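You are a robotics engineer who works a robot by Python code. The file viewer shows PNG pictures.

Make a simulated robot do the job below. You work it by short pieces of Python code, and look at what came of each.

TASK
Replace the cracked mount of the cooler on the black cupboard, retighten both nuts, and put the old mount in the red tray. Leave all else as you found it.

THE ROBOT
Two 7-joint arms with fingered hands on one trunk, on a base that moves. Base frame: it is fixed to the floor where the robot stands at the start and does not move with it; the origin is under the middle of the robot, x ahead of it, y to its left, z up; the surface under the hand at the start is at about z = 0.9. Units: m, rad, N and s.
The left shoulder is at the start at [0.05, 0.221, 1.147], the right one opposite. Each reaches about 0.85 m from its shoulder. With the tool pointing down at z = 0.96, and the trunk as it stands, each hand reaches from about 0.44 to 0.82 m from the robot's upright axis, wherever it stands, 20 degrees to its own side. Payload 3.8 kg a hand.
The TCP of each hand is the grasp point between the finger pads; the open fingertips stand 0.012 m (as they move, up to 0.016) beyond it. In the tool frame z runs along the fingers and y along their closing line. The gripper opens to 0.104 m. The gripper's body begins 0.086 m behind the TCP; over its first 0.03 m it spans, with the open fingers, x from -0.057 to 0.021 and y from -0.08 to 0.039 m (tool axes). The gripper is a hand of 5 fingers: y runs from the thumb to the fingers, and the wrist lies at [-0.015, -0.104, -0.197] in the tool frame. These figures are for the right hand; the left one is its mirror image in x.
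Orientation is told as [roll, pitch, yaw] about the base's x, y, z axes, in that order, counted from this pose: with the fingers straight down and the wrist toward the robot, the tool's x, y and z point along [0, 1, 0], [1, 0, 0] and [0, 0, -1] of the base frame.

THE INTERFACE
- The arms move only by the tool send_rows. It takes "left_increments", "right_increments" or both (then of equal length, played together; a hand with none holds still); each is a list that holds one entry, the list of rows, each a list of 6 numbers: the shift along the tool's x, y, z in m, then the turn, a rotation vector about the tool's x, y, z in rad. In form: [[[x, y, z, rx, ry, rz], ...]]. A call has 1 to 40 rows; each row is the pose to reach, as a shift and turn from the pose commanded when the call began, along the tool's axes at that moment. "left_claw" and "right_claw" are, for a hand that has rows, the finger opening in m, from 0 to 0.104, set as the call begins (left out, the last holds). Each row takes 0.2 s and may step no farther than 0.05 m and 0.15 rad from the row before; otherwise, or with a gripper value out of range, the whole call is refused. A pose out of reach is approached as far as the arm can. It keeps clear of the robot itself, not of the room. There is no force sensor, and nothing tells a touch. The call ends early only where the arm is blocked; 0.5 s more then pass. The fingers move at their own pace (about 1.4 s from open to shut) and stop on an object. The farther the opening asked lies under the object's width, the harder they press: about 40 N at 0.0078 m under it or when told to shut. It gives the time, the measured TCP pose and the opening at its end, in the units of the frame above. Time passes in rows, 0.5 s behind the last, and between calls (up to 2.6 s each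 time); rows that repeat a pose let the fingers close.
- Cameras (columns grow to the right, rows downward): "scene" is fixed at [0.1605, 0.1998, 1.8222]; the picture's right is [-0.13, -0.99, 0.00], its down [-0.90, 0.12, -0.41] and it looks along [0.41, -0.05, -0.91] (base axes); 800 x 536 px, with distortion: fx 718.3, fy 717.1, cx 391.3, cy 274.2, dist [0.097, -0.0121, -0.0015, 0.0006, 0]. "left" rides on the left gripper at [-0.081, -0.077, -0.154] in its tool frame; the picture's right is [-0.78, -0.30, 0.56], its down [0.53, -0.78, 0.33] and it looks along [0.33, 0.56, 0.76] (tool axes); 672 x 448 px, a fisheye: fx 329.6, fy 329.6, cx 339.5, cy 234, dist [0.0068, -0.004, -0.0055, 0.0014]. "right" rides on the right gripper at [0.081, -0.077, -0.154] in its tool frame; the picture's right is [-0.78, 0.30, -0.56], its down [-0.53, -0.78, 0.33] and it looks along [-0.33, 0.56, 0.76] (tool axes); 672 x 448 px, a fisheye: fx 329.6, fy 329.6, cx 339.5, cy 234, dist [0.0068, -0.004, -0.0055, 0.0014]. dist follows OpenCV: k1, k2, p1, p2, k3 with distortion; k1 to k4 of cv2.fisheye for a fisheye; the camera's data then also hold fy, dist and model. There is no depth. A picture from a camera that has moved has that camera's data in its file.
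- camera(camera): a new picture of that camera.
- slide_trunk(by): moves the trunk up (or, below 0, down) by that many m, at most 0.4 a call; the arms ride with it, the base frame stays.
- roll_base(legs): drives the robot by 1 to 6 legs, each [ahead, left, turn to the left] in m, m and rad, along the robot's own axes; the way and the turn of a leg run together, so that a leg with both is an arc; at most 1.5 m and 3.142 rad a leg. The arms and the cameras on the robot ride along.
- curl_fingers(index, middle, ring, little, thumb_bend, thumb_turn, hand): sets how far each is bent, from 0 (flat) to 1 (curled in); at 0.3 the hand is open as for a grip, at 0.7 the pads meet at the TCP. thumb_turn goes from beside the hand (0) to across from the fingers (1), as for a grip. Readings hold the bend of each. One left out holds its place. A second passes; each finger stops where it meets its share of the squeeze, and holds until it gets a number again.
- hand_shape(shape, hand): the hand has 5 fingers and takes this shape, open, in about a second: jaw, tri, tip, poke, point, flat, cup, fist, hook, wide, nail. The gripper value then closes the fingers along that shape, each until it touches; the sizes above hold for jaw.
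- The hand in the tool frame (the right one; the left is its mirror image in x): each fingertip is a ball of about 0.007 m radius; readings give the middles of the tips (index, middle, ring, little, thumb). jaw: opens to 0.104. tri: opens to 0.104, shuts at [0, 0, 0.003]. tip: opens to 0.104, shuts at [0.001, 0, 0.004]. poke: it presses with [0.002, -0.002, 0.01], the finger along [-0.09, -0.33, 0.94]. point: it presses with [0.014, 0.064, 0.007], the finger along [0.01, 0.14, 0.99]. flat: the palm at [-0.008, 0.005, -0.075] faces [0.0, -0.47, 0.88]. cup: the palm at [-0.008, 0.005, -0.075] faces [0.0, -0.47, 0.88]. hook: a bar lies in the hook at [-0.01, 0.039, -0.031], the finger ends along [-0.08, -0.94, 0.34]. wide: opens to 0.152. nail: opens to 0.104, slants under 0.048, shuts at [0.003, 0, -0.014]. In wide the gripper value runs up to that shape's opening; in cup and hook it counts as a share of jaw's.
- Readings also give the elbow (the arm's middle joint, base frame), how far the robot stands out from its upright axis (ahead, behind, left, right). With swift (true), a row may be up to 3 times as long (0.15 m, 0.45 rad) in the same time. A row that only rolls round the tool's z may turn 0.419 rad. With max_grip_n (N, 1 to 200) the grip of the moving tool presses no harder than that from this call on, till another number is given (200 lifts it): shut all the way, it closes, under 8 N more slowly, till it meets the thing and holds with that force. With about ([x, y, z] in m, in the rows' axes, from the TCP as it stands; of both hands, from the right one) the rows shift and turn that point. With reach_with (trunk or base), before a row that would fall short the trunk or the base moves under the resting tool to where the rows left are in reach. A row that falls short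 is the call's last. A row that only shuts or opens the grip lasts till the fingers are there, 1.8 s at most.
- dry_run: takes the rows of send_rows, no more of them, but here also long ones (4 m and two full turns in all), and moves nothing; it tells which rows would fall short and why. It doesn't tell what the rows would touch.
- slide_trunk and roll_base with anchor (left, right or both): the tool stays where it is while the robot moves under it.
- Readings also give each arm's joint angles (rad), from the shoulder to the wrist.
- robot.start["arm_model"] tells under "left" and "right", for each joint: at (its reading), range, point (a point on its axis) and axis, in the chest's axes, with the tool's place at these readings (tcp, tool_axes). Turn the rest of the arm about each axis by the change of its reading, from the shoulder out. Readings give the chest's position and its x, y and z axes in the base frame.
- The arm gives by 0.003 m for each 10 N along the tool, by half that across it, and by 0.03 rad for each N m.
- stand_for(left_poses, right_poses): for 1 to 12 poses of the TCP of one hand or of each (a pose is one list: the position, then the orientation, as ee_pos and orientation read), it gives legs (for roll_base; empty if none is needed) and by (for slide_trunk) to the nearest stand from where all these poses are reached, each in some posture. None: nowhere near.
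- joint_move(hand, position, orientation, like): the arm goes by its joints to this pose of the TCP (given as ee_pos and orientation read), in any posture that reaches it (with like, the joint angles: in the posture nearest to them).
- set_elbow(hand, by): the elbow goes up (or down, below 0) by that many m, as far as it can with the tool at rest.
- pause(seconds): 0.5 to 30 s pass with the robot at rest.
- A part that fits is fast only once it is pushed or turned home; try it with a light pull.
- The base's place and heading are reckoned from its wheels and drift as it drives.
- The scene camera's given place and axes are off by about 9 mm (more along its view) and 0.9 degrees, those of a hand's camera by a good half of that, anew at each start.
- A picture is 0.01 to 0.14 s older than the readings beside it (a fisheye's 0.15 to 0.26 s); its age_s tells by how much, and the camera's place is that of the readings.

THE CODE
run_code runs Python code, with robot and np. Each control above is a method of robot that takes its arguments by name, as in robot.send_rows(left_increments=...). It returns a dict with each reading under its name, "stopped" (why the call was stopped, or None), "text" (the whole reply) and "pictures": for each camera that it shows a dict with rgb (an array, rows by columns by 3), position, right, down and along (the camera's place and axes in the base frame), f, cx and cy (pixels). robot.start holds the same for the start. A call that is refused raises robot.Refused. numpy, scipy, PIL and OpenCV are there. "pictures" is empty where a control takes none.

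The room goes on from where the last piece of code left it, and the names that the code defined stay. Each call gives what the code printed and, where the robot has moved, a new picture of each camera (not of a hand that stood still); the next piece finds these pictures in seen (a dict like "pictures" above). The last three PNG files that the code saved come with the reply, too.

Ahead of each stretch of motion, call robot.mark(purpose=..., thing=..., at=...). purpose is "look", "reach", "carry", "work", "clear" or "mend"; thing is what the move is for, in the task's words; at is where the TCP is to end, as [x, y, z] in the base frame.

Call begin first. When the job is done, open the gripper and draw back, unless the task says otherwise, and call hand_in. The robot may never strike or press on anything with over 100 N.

Request:
begin()

```text
The code runs in /workdir/runs/start0.
t: 0.0
left_ee_pos: [0.4783, 0.2588, 1.1648]
left_orientation: [-0.002, 0.001, 0.002]
left_grip_width: 0.1037
left_shape: jaw
left_bend: [0.3, 0.3, 0.3, 0.3, 0.3, 0.97]
left_fingertips: [[-0.006, 0.0586, 0.0027], [0.0111, 0.0586, 0.0038], [0.028, 0.06, 0.0], [0.0433, 0.0572, -0.0187], [-0.0002, -0.0592, 0.001]]
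left_joint angles: [1.379, 0.878, -0.44, 1.972, 1.117, -2.005, 0.653]
left_elbow: [0.245, 0.4396, 1.1051]
right_ee_pos: [0.4831, -0.117, 1.1945]
right_orientation: [-0.001, 0.002, 0.001]
right_grip_width: 0.1036
right_shape: jaw
right_bend: [0.3, 0.3, 0.3, 0.3, 0.3, 0.97]
right_fingertips: [[0.0061, 0.058, 0.0031], [-0.0104, 0.0586, 0.004], [-0.0286, 0.0588, -0.0001], [-0.0429, 0.0563, -0.0193], [0.0004, -0.0592, 0.0015]]
right_joint angles: [1.88, 0.684, -1.009, 1.861, -1.866, 1.897, -2.119]
right_elbow: [0.2886, -0.3861, 1.2016]
trunk travel left (down, up): [-0.225, 0.231]
robot x, y, heading: [-0.0018, -0.0042, -0.003]
stands out: [0.559, 0.316, 0.518, 0.463]
chest position: [0.0122, 0.0005, 1.1526]
chest axes: [[0.99, 0.0, -0.1411], [0.0, 1.0, 0.0], [0.1411, 0.0, 0.99]]
at 0 s; pictures: scene, right, left
```

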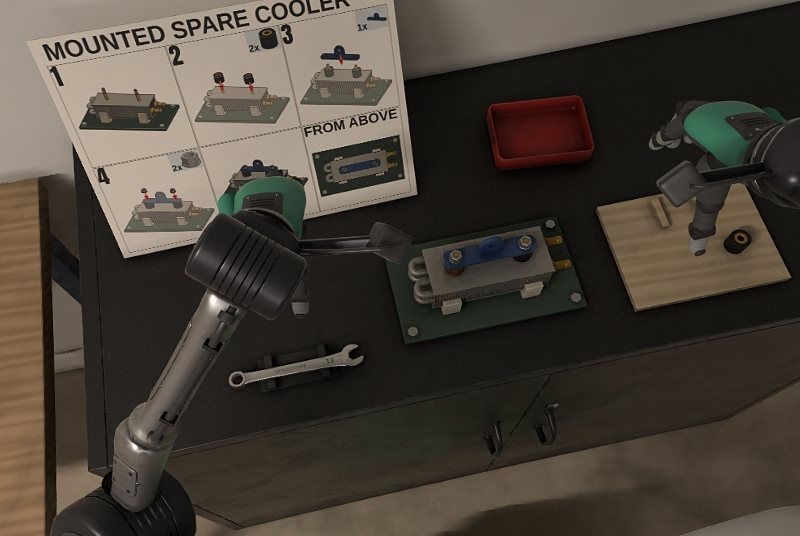

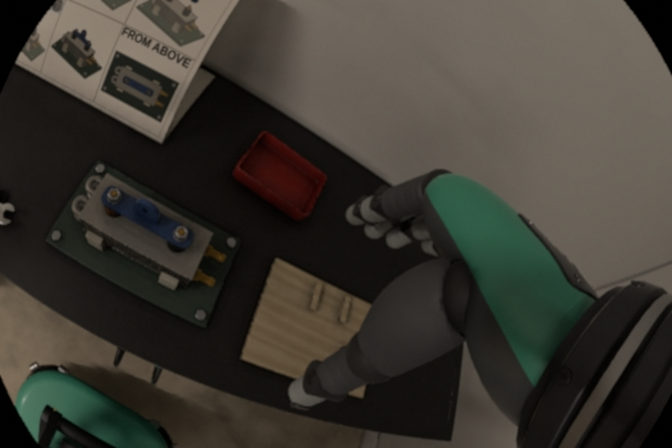

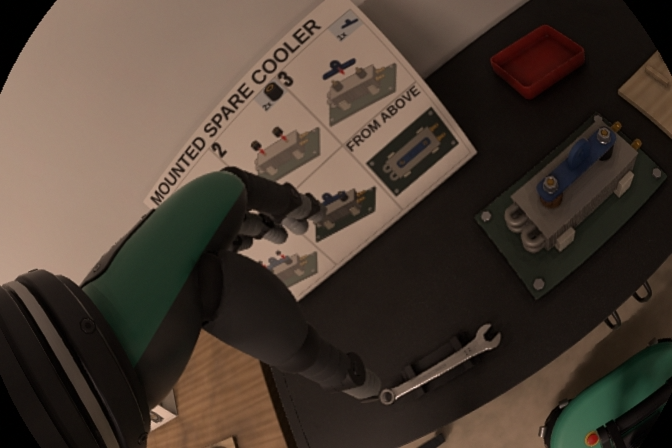

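```python
from PIL import Image
import cv2, json
print(robot.start.keys())
for k,v in robot.start['pictures'].items():
    print(k, {kk:(vv if kk!='rgb' else vv.shape) for kk,vv in v.items()})
print(robot.start['arm_model'])
def crop(img, box, s, name):
    im=Image.fromarray(img).crop(box)
    im=im.resize((int(im.width*s),int(im.height*s)),Image.BICUBIC)
    im.save(name)
P=robot.start['pictures']
crop(P['scene']['rgb'],(20,0,430,270),3,'a.png')
crop(P['scene']['rgb'],(380,190,610,355),5.5,'b.png')
crop(P['scene']['rgb'],(580,130,800,330),5,'c.png')
```

```text
dict_keys(['stopped', 'text', 't', 'left_ee_pos', 'left_orientation', 'left_grip_width', 'left_shape', 'left_bend', 'left_fingertips', 'left_joint angles', 'left_elbow', 'right_ee_pos', 'right_orientation', 'right_grip_width', 'right_shape', 'right_bend', 'right_fingertips', 'right_joint angles', 'right_elbow', 'trunk travel left (down, up)', 'robot x, y, heading', 'stands out', 'chest position', 'chest axes', 'pictures', 'arm_model'])
scene {'position': array([0.1605, 0.1998, 1.8222]), 'right': array([-0.1297, -0.9916,  0.    ]), 'down': array([-0.9036,  0.1182, -0.4118]), 'along': array([ 0.4084, -0.0534, -0.9113]), 'f': 718.3, 'cx': 391.3, 'cy': 274.2, 'fy': 717.1, 'dist': array([ 0.097 , -0.0121, -0.0015,  0.0006,  0.    ]), 'model': 'radial', 'age_s': 0.08, 'rgb': (536, 800, 3)}
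right {'position': array([ 0.4048, -0.0373,  1.3497]), 'right': array([ 0.2961, -0.777 ,  0.5555]), 'down': array([-0.778 , -0.5337, -0.3317]), 'along': array([ 0.5542, -0.334 , -0.7624]), 'f': 329.6, 'cx': 339.5, 'cy': 234.0, 'fy': 329.6, 'dist': array([ 0.0068, -0.004 , -0.0055,  0.0014]), 'model': 'fisheye', 'age_s': 0.179, 'rgb': (448, 672, 3)}
left {'position': array([0.4025, 0.1783, 1.3194]), 'right': array([-0.2967, -0.7751, -0.5579]), 'down': array([-0.7771,  0.5355, -0.3308]), 'along': array([ 0.5552,  0.3354, -0.7612]), 'f': 329.6, 'cx': 339.5, 'cy': 234.0, 'fy': 329.6, 'dist': array([ 0.0068, -0.004 , -0.0055,  0.0014]), 'model': 'fisheye', 'age_s': 0.226, 'rgb': (448, 672, 3)}
{'left': {'at': [1.37846, 0.8772, -0.44052, 1.97135, 1.11631, -2.00503, 0.65258], 'range': [[-1.15192, 2.96706], [-0.40143, 2.56563], [-2.56563, 2.56563], [0.03491, 2.51327], [-2.86234, 2.86234], [-2.00713, 2.00713], [-3.00197, 3.00197]], 'point': [[0.0397, 0.152, 0.0002], [0.0397, 0.2211, 0.0002], [0.0946, 0.2884, -0.0105], [0.2375, 0.4375, -0.011], [0.2825, 0.3975, 0.08], [0.3294, 0.2746, 0.2601], [0.3684, 0.2746, 0.2212]], 'axis': [[0.0, -1.0, 0.0], [0.1909, 0.0, 0.9816], [-0.6276, -0.7689, 0.122], [0.6013, -0.5783, -0.5514], [-0.2107, 0.5509, -0.8075], [-0.4286, -0.7945, -0.4302], [-0.7085, 0.0, 0.7058]], 'slides': [False, False, False, False, False, False, False], 'tcp': [0.4607, 0.2597, 0.0795], 'tool_axes': [[0.0001, 1.0, 0.0001], [0.99, -0.0001, 0.1411], [0.1411, 0.0001, -0.99]]}, 'right': {'at': [1.87972, 0.68434, -1.00793, 1.86017, -1.86611, 1.89665, -2.11883], 'range': [[-1.15192, 2.96706], [-0.40143, 2.56563], [-2.56563, 2.56563], [0.03491, 2.51327], [-2.86234, 2.86234], [-2.00713, 2.00713], [-3.00197, 3.00197]], 'point': [[0.0397, -0.1521, 0.0002], [0.0397, -0.2211, 0.0002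], [0.1043, -0.2765, 0.0209], [0.2655, -0.3864, 0.0889], [0.3021, -0.3139, 0.1617], [0.3293, -0.1336, 0.2901], [0.3682, -0.1336, 0.2512]], 'axis': [[0.0, -1.0, 0.0], [0.3042, 0.0, -0.9526], [0.7381, -0.6322, 0.2357], [-0.5786, -0.4134, 0.703], [0.122, 0.8084, 0.5758], [-0.603, 0.5212, -0.604], [0.7078, 0.0004, -0.7064]], 'slides': [False, False, False, False, False, False, False], 'tcp': [0.4604, -0.1185, 0.1094], 'tool_axes': [[-0.0002, 1.0, 0.0004], [0.9901, 0.0001, 0.1402], [0.1402, 0.0005, -0.9901]]}}
at 0 s; pictures: a.png, b.png, c.png
```

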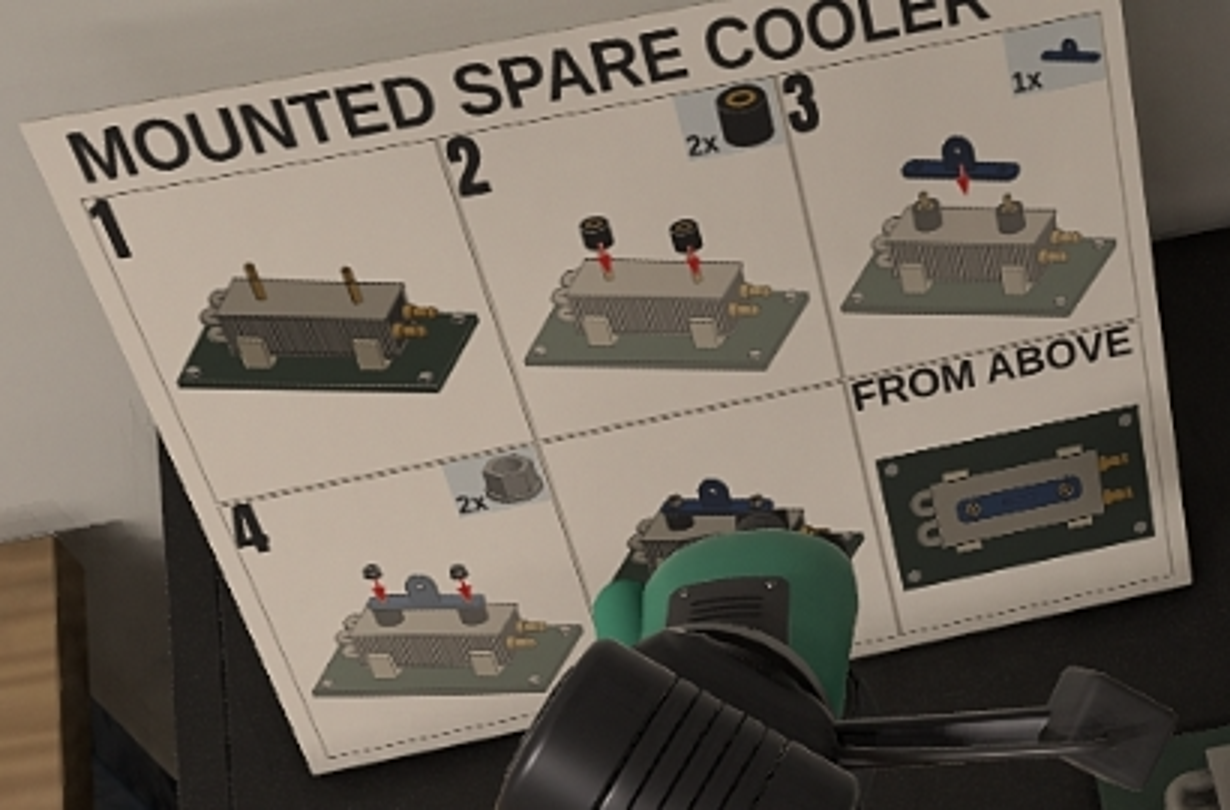

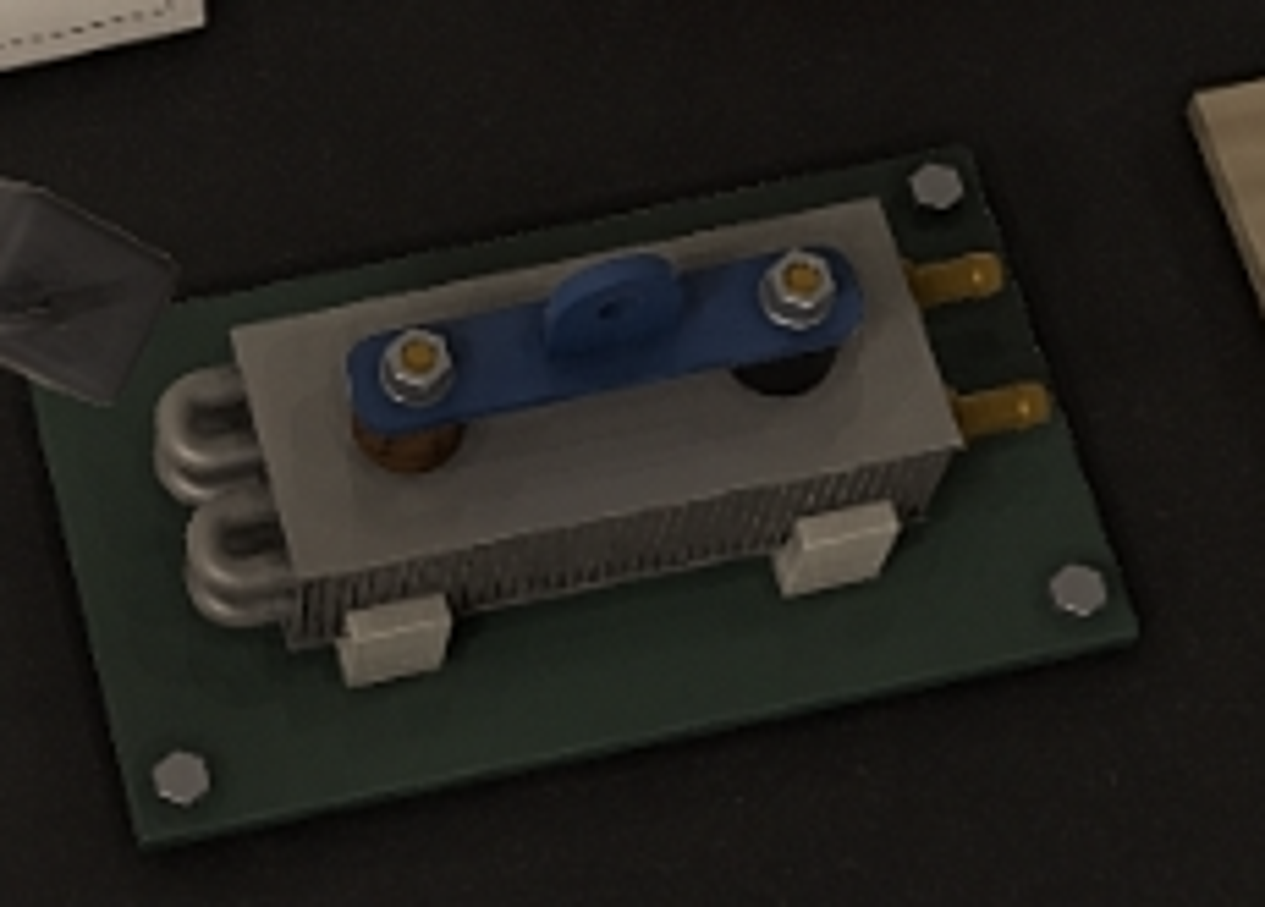

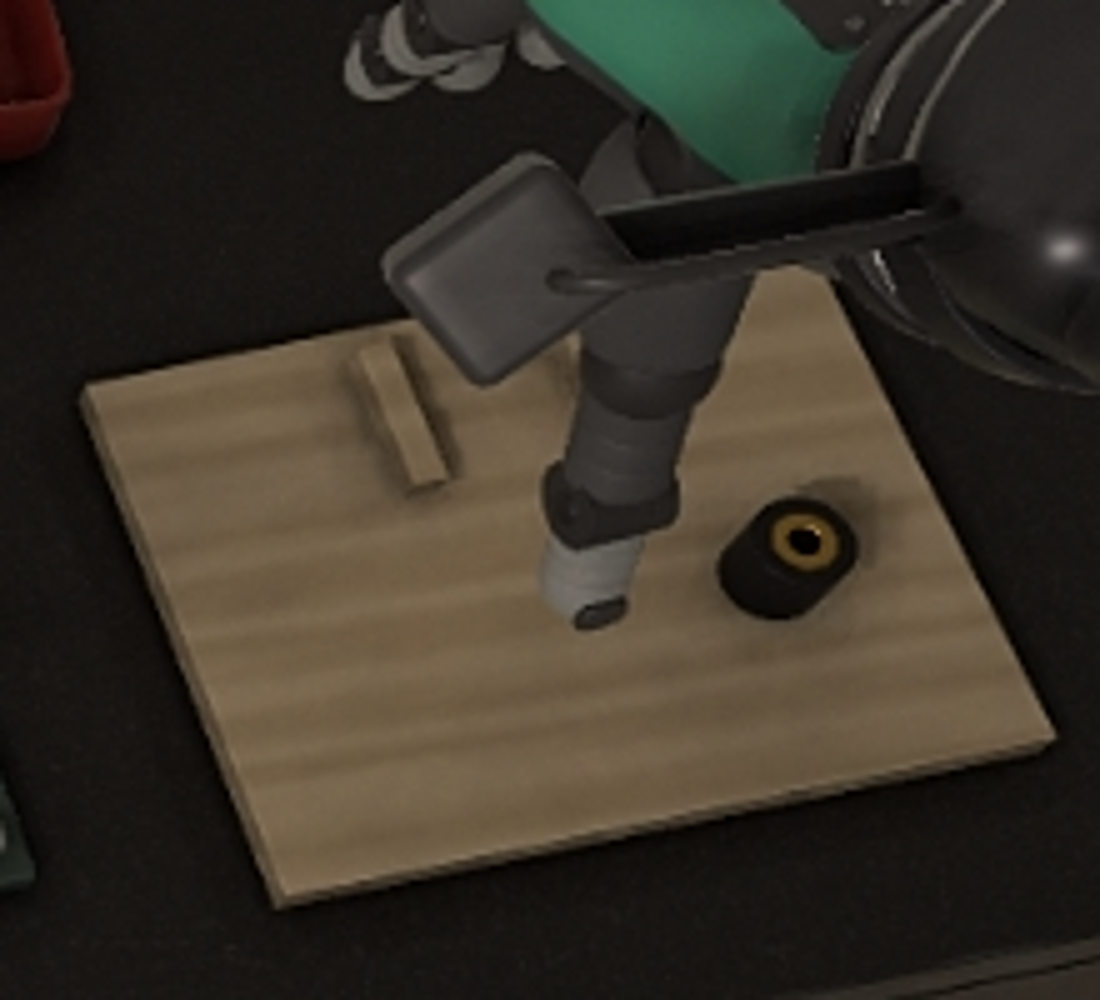

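```python
crop(P['scene']['rgb'],(210,320,380,410),7,'a.png')
crop(P['left']['rgb'],(460,100,672,310),5.5,'b.png')
crop(P['right']['rgb'],(30,140,260,340),5.5,'c.png')
```

```text
at 0 s; pictures: a.png, b.png, c.png
```

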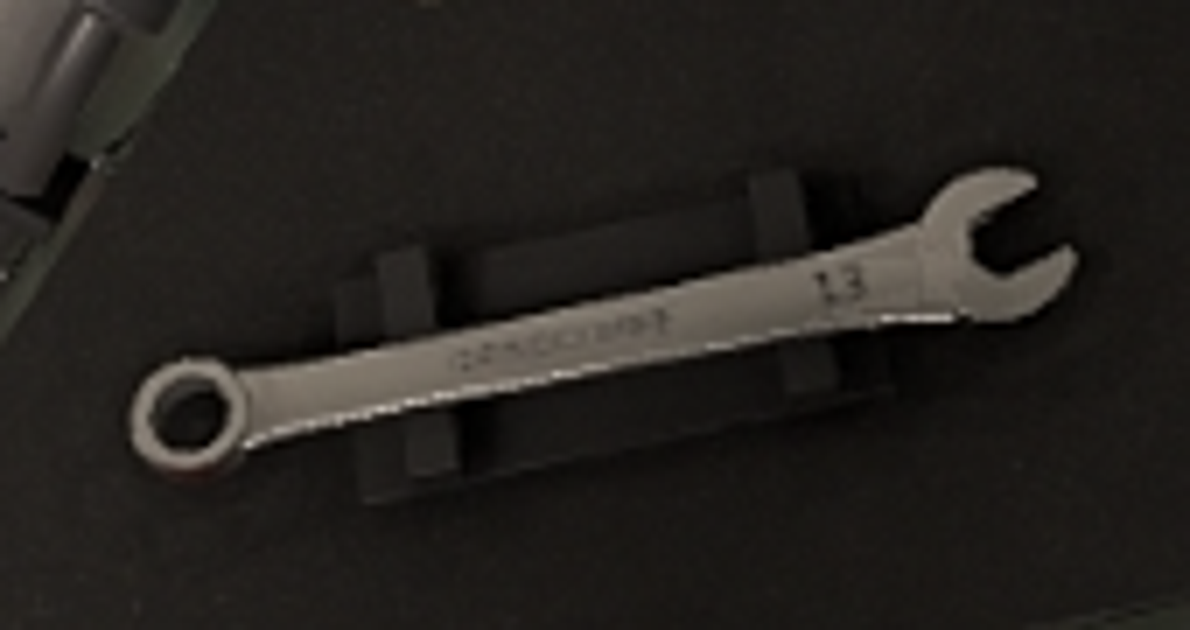

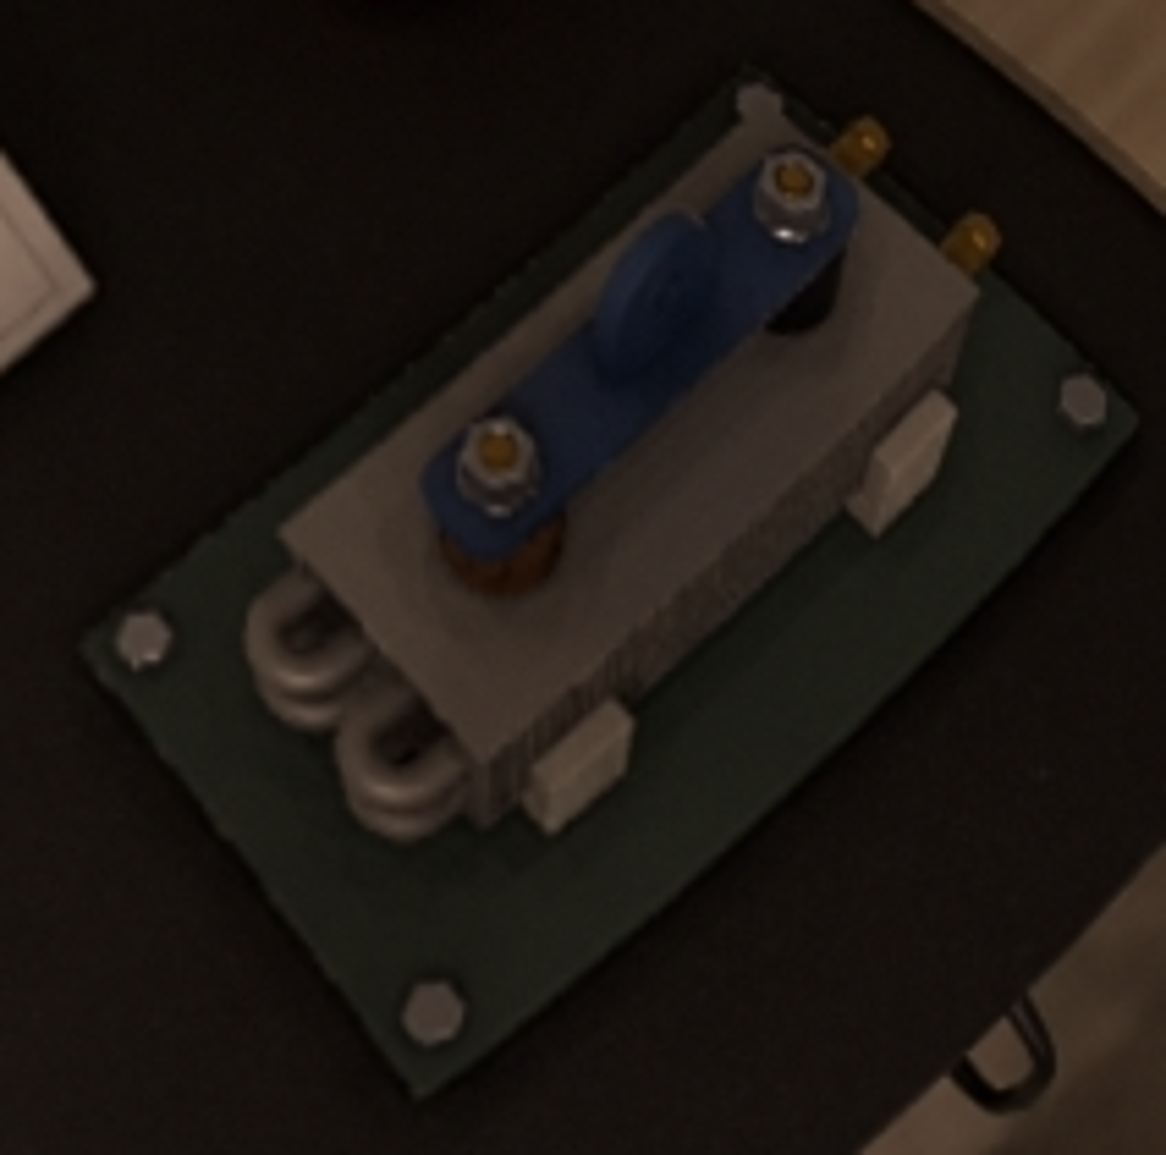

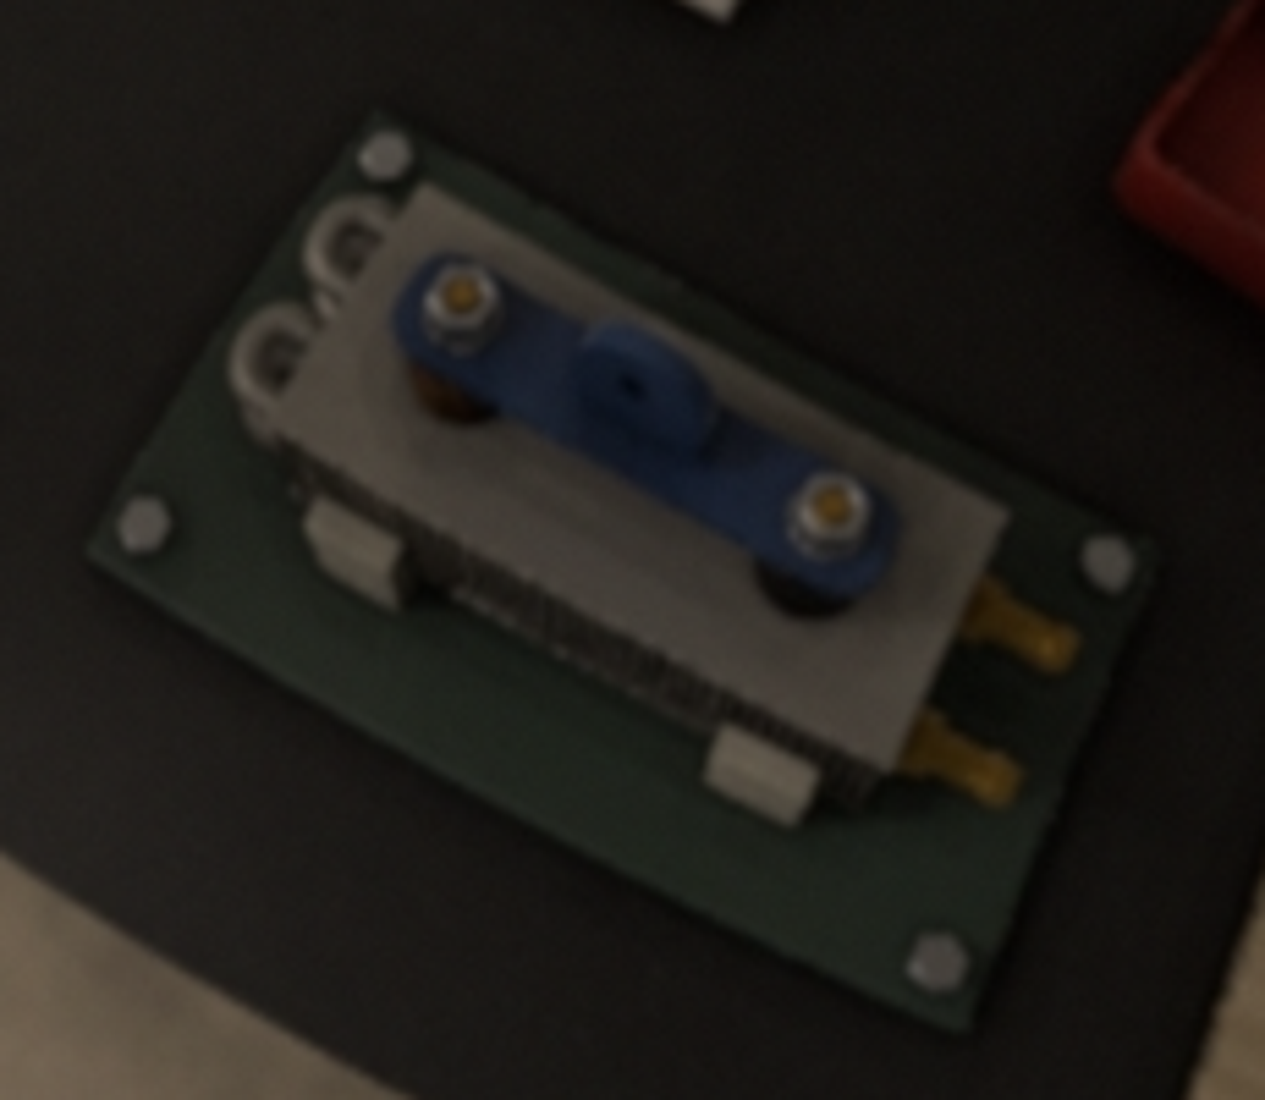

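```python
from scipy.spatial.transform import Rotation as Rot
from scipy.optimize import least_squares
import copy
def avgpic(cam,n=6):
    acc=None
    for i in range(n):
        r=robot.camera(camera=cam)
        p=r['pictures'][cam]
        acc=p['rgb'].astype(float) if acc is None else acc+p['rgb']
    q=dict(p); q['f32']=acc/n; q['rgb']=np.clip(acc/n+0.5,0,255).astype(np.uint8); q['reading']={k:v for k,v in r.items() if k not in('pictures','text')}
    return q
def camR(p):
    R=np.array([p['right'],p['down'],p['along']]).T
    u,s,vt=np.linalg.svd(R); return u@vt
def proj_cam(p,Xc):
    Xc=np.atleast_2d(Xc)
    d=p['dist']
    if p['model']=='fisheye':
        r=np.hypot(Xc[:,0],Xc[:,1]); th=np.arctan2(r,Xc[:,2])
        td=th*(1+d[0]*th**2+d[1]*th**4+d[2]*th**6+d[3]*th**8)
        s=td/np.maximum(r,1e-12)
        x=Xc[:,0]*s;y=Xc[:,1]*s
    else:
        a=Xc[:,0]/Xc[:,2];b=Xc[:,1]/Xc[:,2];r2=a*a+b*b
        k=1+d[0]*r2+d[1]*r2**2+d[4]*r2**3
        x=a*k+2*d[2]*a*b+d[3]*(r2+2*a*a); y=b*k+d[2]*(r2+2*b*b)+2*d[3]*a*b
    return np.stack([p['f']*x+p['cx'],p['fy']*y+p['cy']],1)
def proj(p,X):
    X=np.atleast_2d(np.array(X,float))
    return proj_cam(p,(X-p['position'])@camR(p))
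def ray_cam(p,uv):
    d=p['dist']
    x=(uv[0]-p['cx'])/p['f'];y=(uv[1]-p['cy'])/p['fy']
    if p['model']=='fisheye':
        td=np.hypot(x,y);th=td
        for i in range(20):
            th=td/(1+d[0]*th**2+d[1]*th**4+d[2]*th**6+d[3]*th**8)
        v=np.array([x/td*np.sin(th),y/td*np.sin(th),np.cos(th)])
    else:
        K=np.array([[p['f'],0,p['cx']],[0,p['fy'],p['cy']],[0,0,1]])
        a=cv2.undistortPoints(np.array([[uv]],float),K,np.array(d))[0,0]
        v=np.array([a[0],a[1],1.]);v/=np.linalg.norm(v)
    return v
def ray(p,uv): return camR(p)@ray_cam(p,uv)
def onz(p,uv,z):
    v=ray(p,uv); return p['position']+v*(z-p['position'][2])/v[2]
def tri(obs):
    A=np.zeros((3,3));b=np.zeros(3)
    for p,uv in obs:
        v=ray(p,uv);M=np.eye(3)-np.outer(v,v);A+=M;b+=M@p['position']
    X=np.linalg.solve(A,b)
    return X,[np.round(proj(p,X)[0]-np.array(uv),1) for p,uv in obs]
def show(p,box,s,name,gain=1.0,gamma=0.7,pts=None,grid=10,lines=None):
    img=p['f32'] if 'f32' in p else p['rgb'].astype(float)
    x0,y0,x1,y1=box
    M=np.array([[s,0,-(x0-0.5)*s-0.5],[0,s,-(y0-0.5)*s-0.5]],float)
    im=cv2.warpAffine(img.astype(np.float32),M,(int((x1-x0)*s),int((y1-y0)*s)),flags=cv2.INTER_CUBIC)
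    im=(np.clip(im*gain/255,0,1)**gamma*255).astype(np.uint8).copy()
    T=lambda u,v:(int(round((u-x0+0.5)*s-0.5)),int(round((v-y0+0.5)*s-0.5)))
    if grid:
        for u in range(int(np.ceil(x0/grid)*grid),x1,grid):
            a=T(u,y0)[0]; cv2.line(im,(a,0),(a,10),(255,255,0),1); cv2.putText(im,str(u),(a-12,24),0,0.4,(255,255,0),1)
        for v in range(int(np.ceil(y0/grid)*grid),y1,grid):
            a=T(x0,v)[1]; cv2.line(im,(0,a),(10,a),(255,255,0),1); cv2.putText(im,str(v),(12,a+4),0,0.4,(255,255,0),1)
    if pts is not None:
        for u,v in pts: cv2.drawMarker(im,T(u,v),(0,255,0),cv2.MARKER_CROSS,9,1)
    if lines is not None:
        for L in lines:
            cv2.polylines(im,[np.array([T(u,v) for u,v in L],np.int32)],False,(0,255,0),1,cv2.LINE_AA)
    if name: Image.fromarray(im).save(name)
    return im
S0=avgpic('scene',8);L0=avgpic('left',8);R0=avgpic('right',8)
print(S0['reading']['t'])
show(S0,(215,325,375,405),8,'a.png')
show(L0,(370,310,520,420),8,'b.png')
show(S0,(420,220,560,300),9,'c.png')
```

```text
Traceback (most recent call last):
  File "code3", line 74, in <module>
    print(S0['reading']['t'])
          ~~~~~~~~~~~~~^^^^^
KeyError: 't'
at 0 s; pictures: none, as the robot has not moved
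```

```python
print(S0['reading'])
show(S0,(215,325,375,405),8,'a.png')
show(L0,(370,310,520,420),8,'b.png')
show(S0,(420,220,560,300),9,'c.png')
```

```text
{'stopped': None, 'taken': ''}
at 0 s; pictures: a.png, b.png, c.png
```

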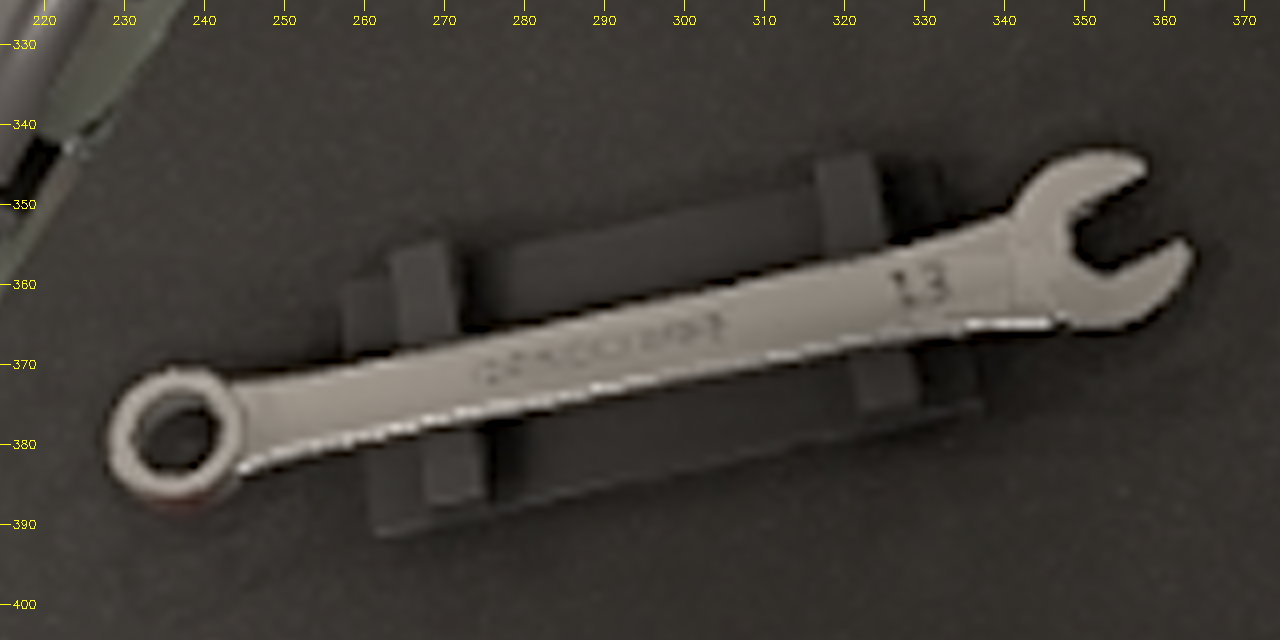

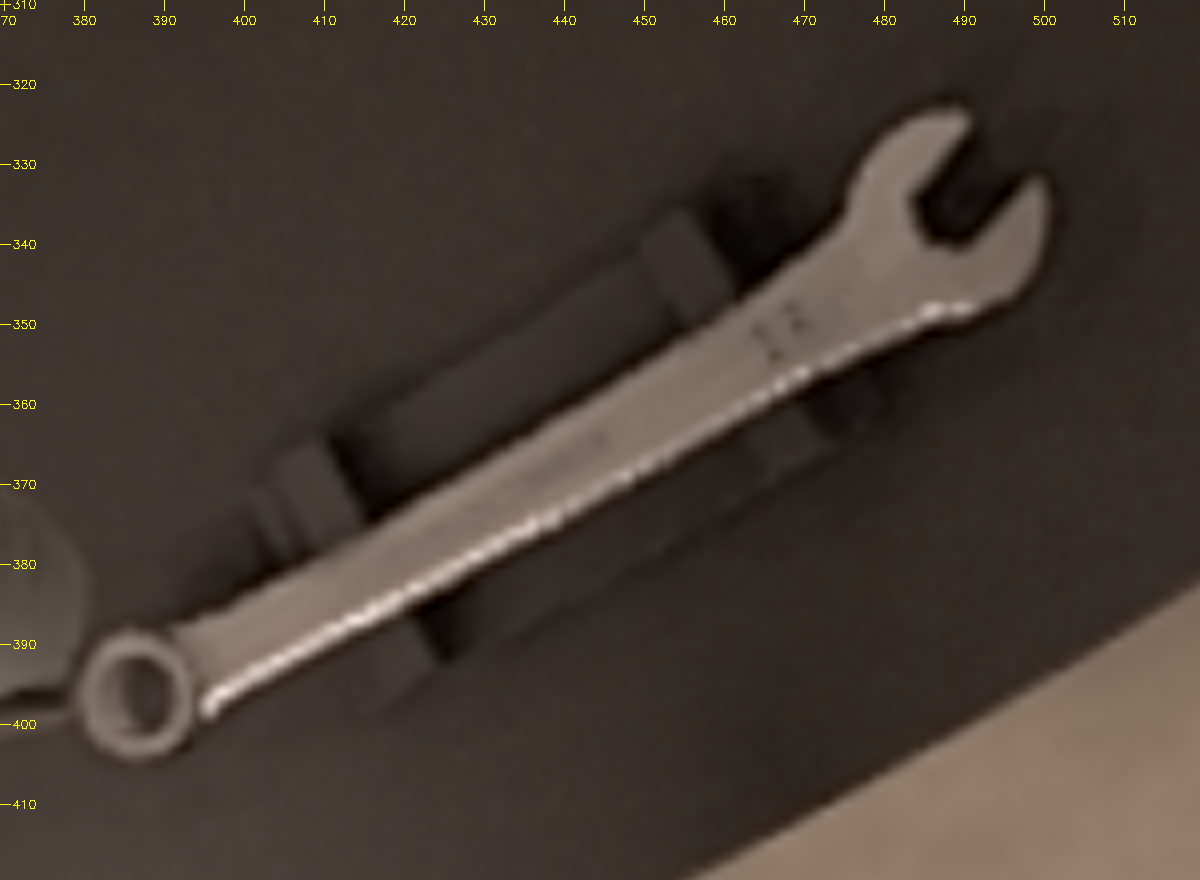

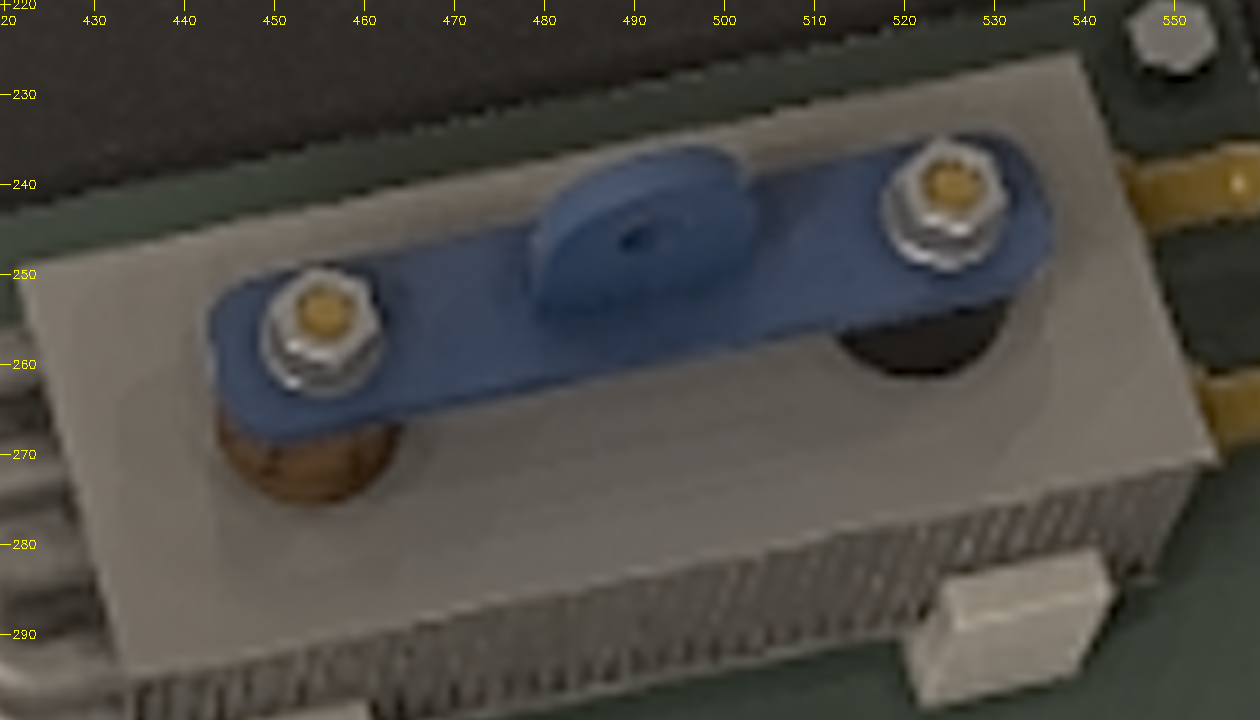

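```python
show(L0,(470,100,672,305),6,'a.png')
show(R0,(40,150,250,335),6,'b.png')
show(R0,(0,120,390,410),3.2,'c.png',grid=20)
```

```text
at 0 s; pictures: a.png, b.png, c.png
```

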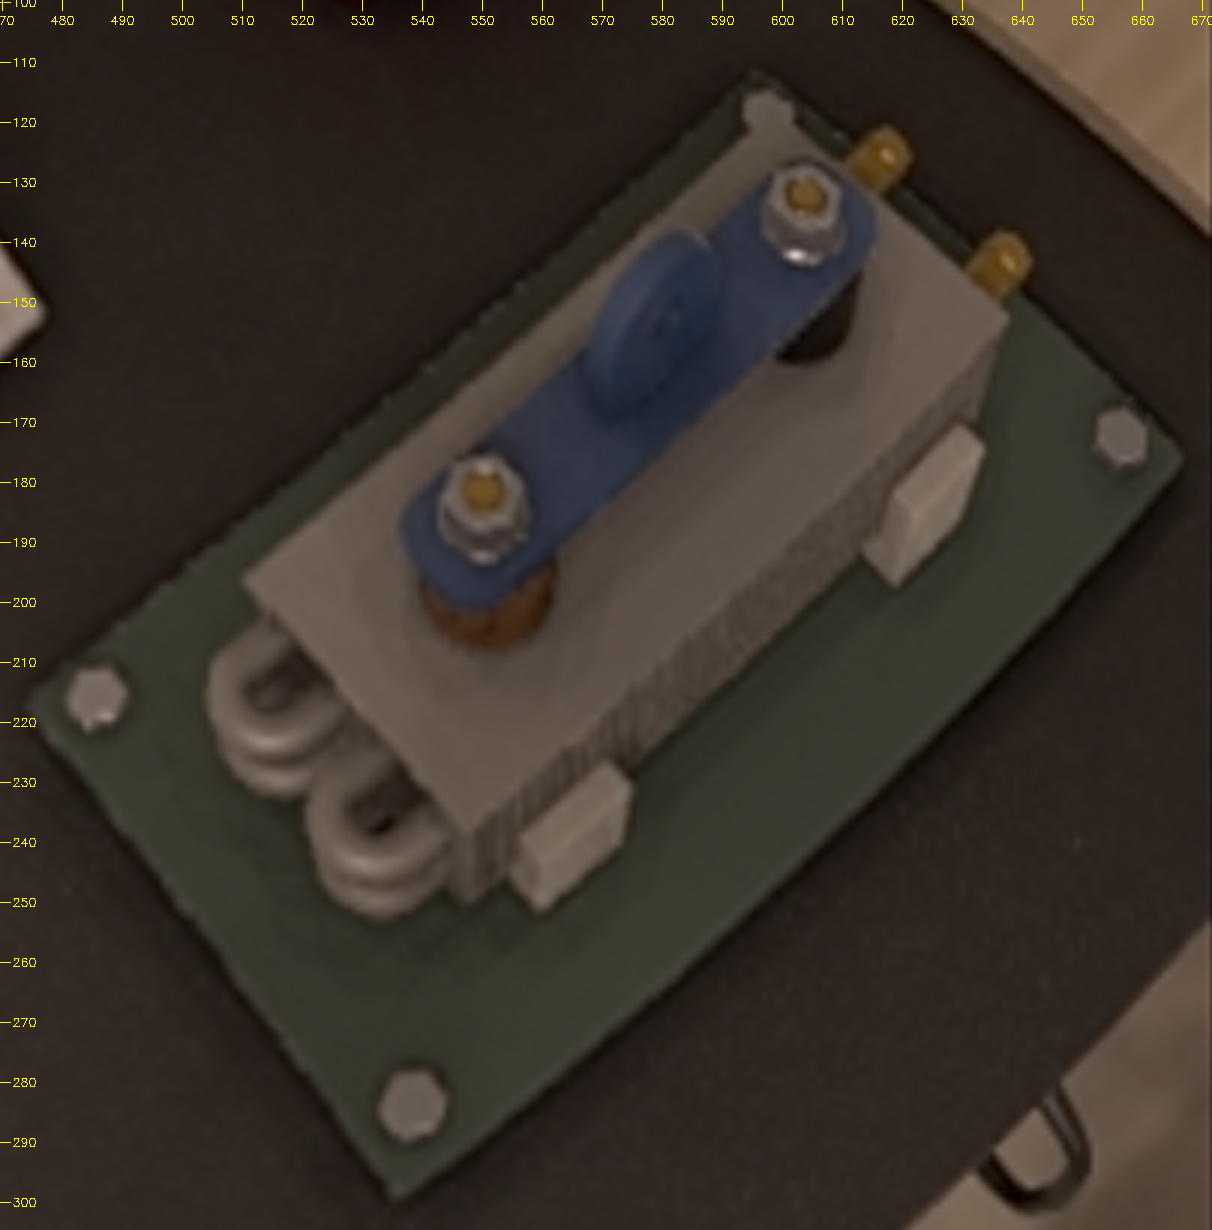

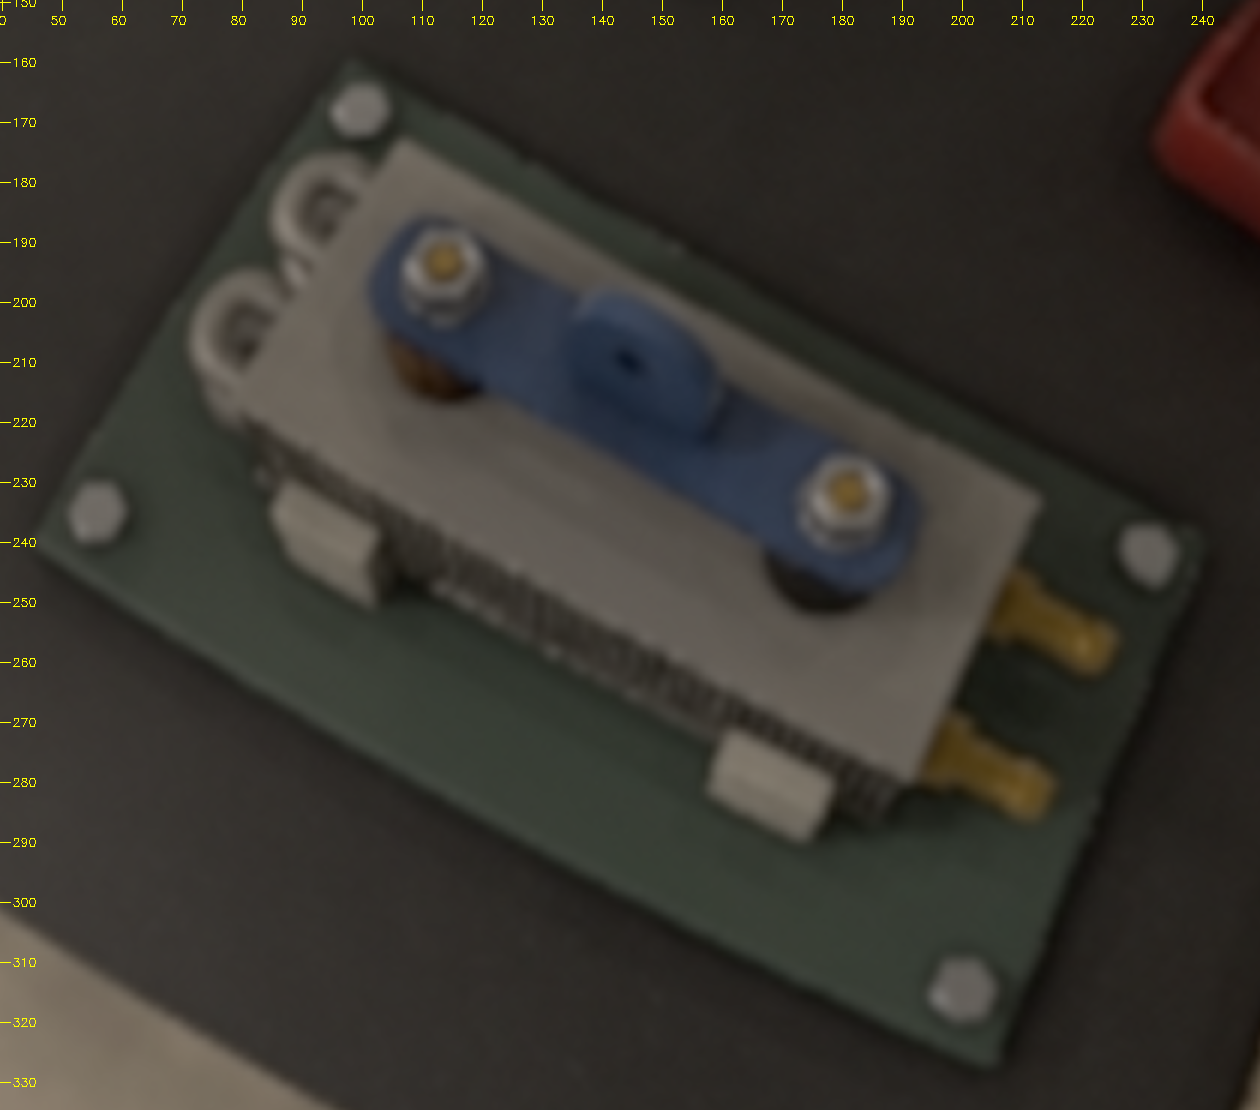

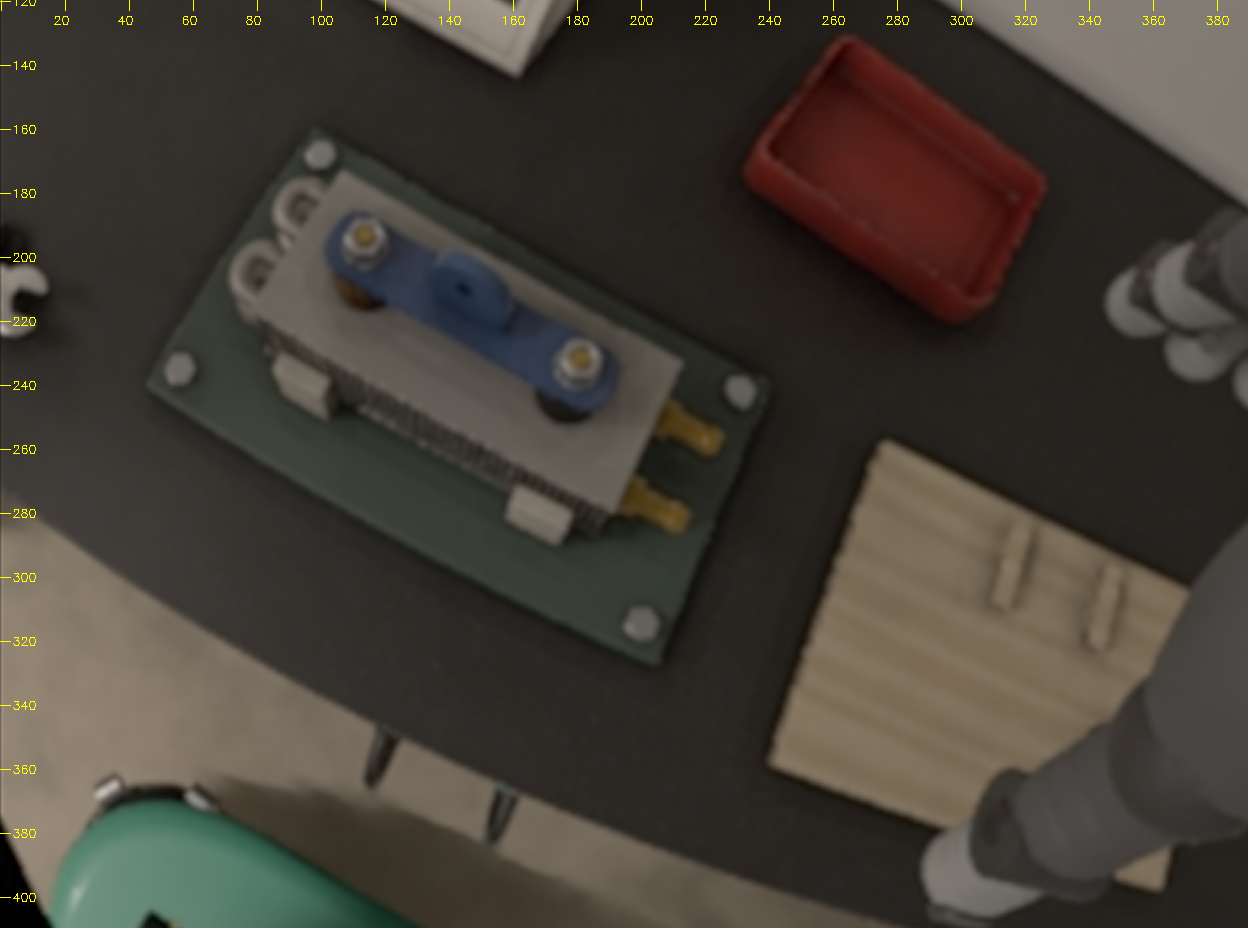

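```python
def U(x0,y0,s): return lambda a,b:(x0-0.5+(a+0.5)/s,y0-0.5+(b+0.5)/s)
s9=U(420,220,9); s55=U(380,190,5.5); l6=U(470,100,6); r6=U(40,150,6); r3=U(0,120,3.2); s5=U(580,130,5); sw=U(215,325,8); lw=U(370,310,8); s3=U(20,0,3)
pics={'S0':S0,'L0':L0,'R0':R0}
OBS={
'studL':{'S0':s9(325,313),'L0':l6(483,490),'R0':r6(444,262)},
'studR':{'S0':s9(950,183),'L0':l6(804,194),'R0':r6(849,492)},
'cBL':{'S0':s9(18,270),'L0':l6(241,579),'R0':r6(401,138)},
'cBR':{'S0':s9(1077,52),'R0':r6(1043,497)},
'cFR':{'S0':s9(1218,460),'L0':l6(1008,318),'R0':r6(915,782)},
'cFL':{'S0':s9(125,680),'L0':l6(470,828)},
'bBR':{'S0':s55(936,186),'L0':l6(769,110),'R0':r6(1149,552)},
'bFR':{'S0':s55(1078,589),'L0':l6(1122,435),'R0':r6(963,988)},
'bFL':{'S0':s55(181,777),'L0':l6(412,1104),'R0':r6(97,511)},
'bBL':{'L0':l6(97,695),'R0':r6(360,108)},
'ring':{'S0':sw(175,432),'L0':lw(135,694)},
'jaw1':{'S0':sw(1146,168),'L0':lw(970,118)},
'jaw2':{'S0':sw(1186,240),'L0':lw(1040,177)},
'boardBL':{'S0':s5(86,385),'R0':r3(886,438)},
'boardFL':{'S0':s5(282,897),'R0':r3(768,763)},
'boardFR':{'S0':s5(1056,736),'R0':r3(1163,890)},
'sheet':{'S0':s3(1192,583),'L0':l6(47,313),'R0':r3(518,77)},
}
for k,o in OBS.items():
    X,res=tri([(pics[c],uv) for c,uv in o.items()])
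    print(k,np.round(X,4),res)
```

```text
studL [0.5364 0.0751 1.0064] [array([-4.7,  5.2]), array([ 4.8, -3.2]), array([ 3.5, -4.3])]
studR [ 0.5466 -0.0151  1.0023] [array([-5.6,  5.5]), array([ 3.8, -2.2]), array([ 5.2, -3.9])]
cBL [0.5654 0.1128 0.9712] [array([-4.6,  5.2]), array([ 4.8, -3.4]), array([ 2.6, -4.1])]
cBR [ 0.5607 -0.0429  1.0128] [array([1.2, 3.9]), array([ 1.7, -4.4])]
cFR [ 0.5165 -0.0544  0.9634] [array([-5.7,  5. ]), array([ 3.5, -2. ]), array([ 4.7, -3.2])]
cFL [0.507  0.1039 0.9586] [array([-3.5,  3.1]), array([ 2.1, -5.2])]
bBR [ 0.6108 -0.0788  0.9116] [array([-5.6,  5.3]), array([ 2.5, -1.5]), array([ 4.8, -2.6])]
bFR [ 0.4942 -0.0867  0.9177] [array([-5.9,  4.9]), array([ 3.4, -2. ]), array([ 4.3, -3. ])]
bFL [0.4723 0.1356 0.9254] [array([-3.6,  3.9]), array([ 5.1, -2.9]), array([ 1., -4.])]
bBL [0.5877 0.1514 0.908 ] [array([1.4, 1.8]), array([ 1. , -1.8])]
ring [0.4342 0.3579 0.9527] [array([-0.2, -0.2]), array([0.2, 0.1])]
jaw1 [0.4528 0.207  0.9691] [array([-2.6, -0.9]), array([ 3.3, -0.3])]
jaw2 [0.4422 0.2025 0.9631] [array([-2.9, -0.7]), array([ 3.4, -0.5])]
boardBL [ 0.5763 -0.1196  1.0153] [array([1.1, 3.8]), array([ 1.7, -4. ])]
boardFL [ 0.45   -0.1396  0.9872] [array([-2.6, -0.8]), array([1.6, 2.3])]
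boardFR [ 0.4817 -0.3661  0.9309] [array([-5.7,  4.6]), array([ 5.6, -0.9])]
sheet [0.6846 0.0999 0.9075] [array([-4.5,  6. ]), array([ 2.9, -2.8]), array([ 3.2, -3.3])]
at 0 s; pictures: none, as the robot has not moved
```

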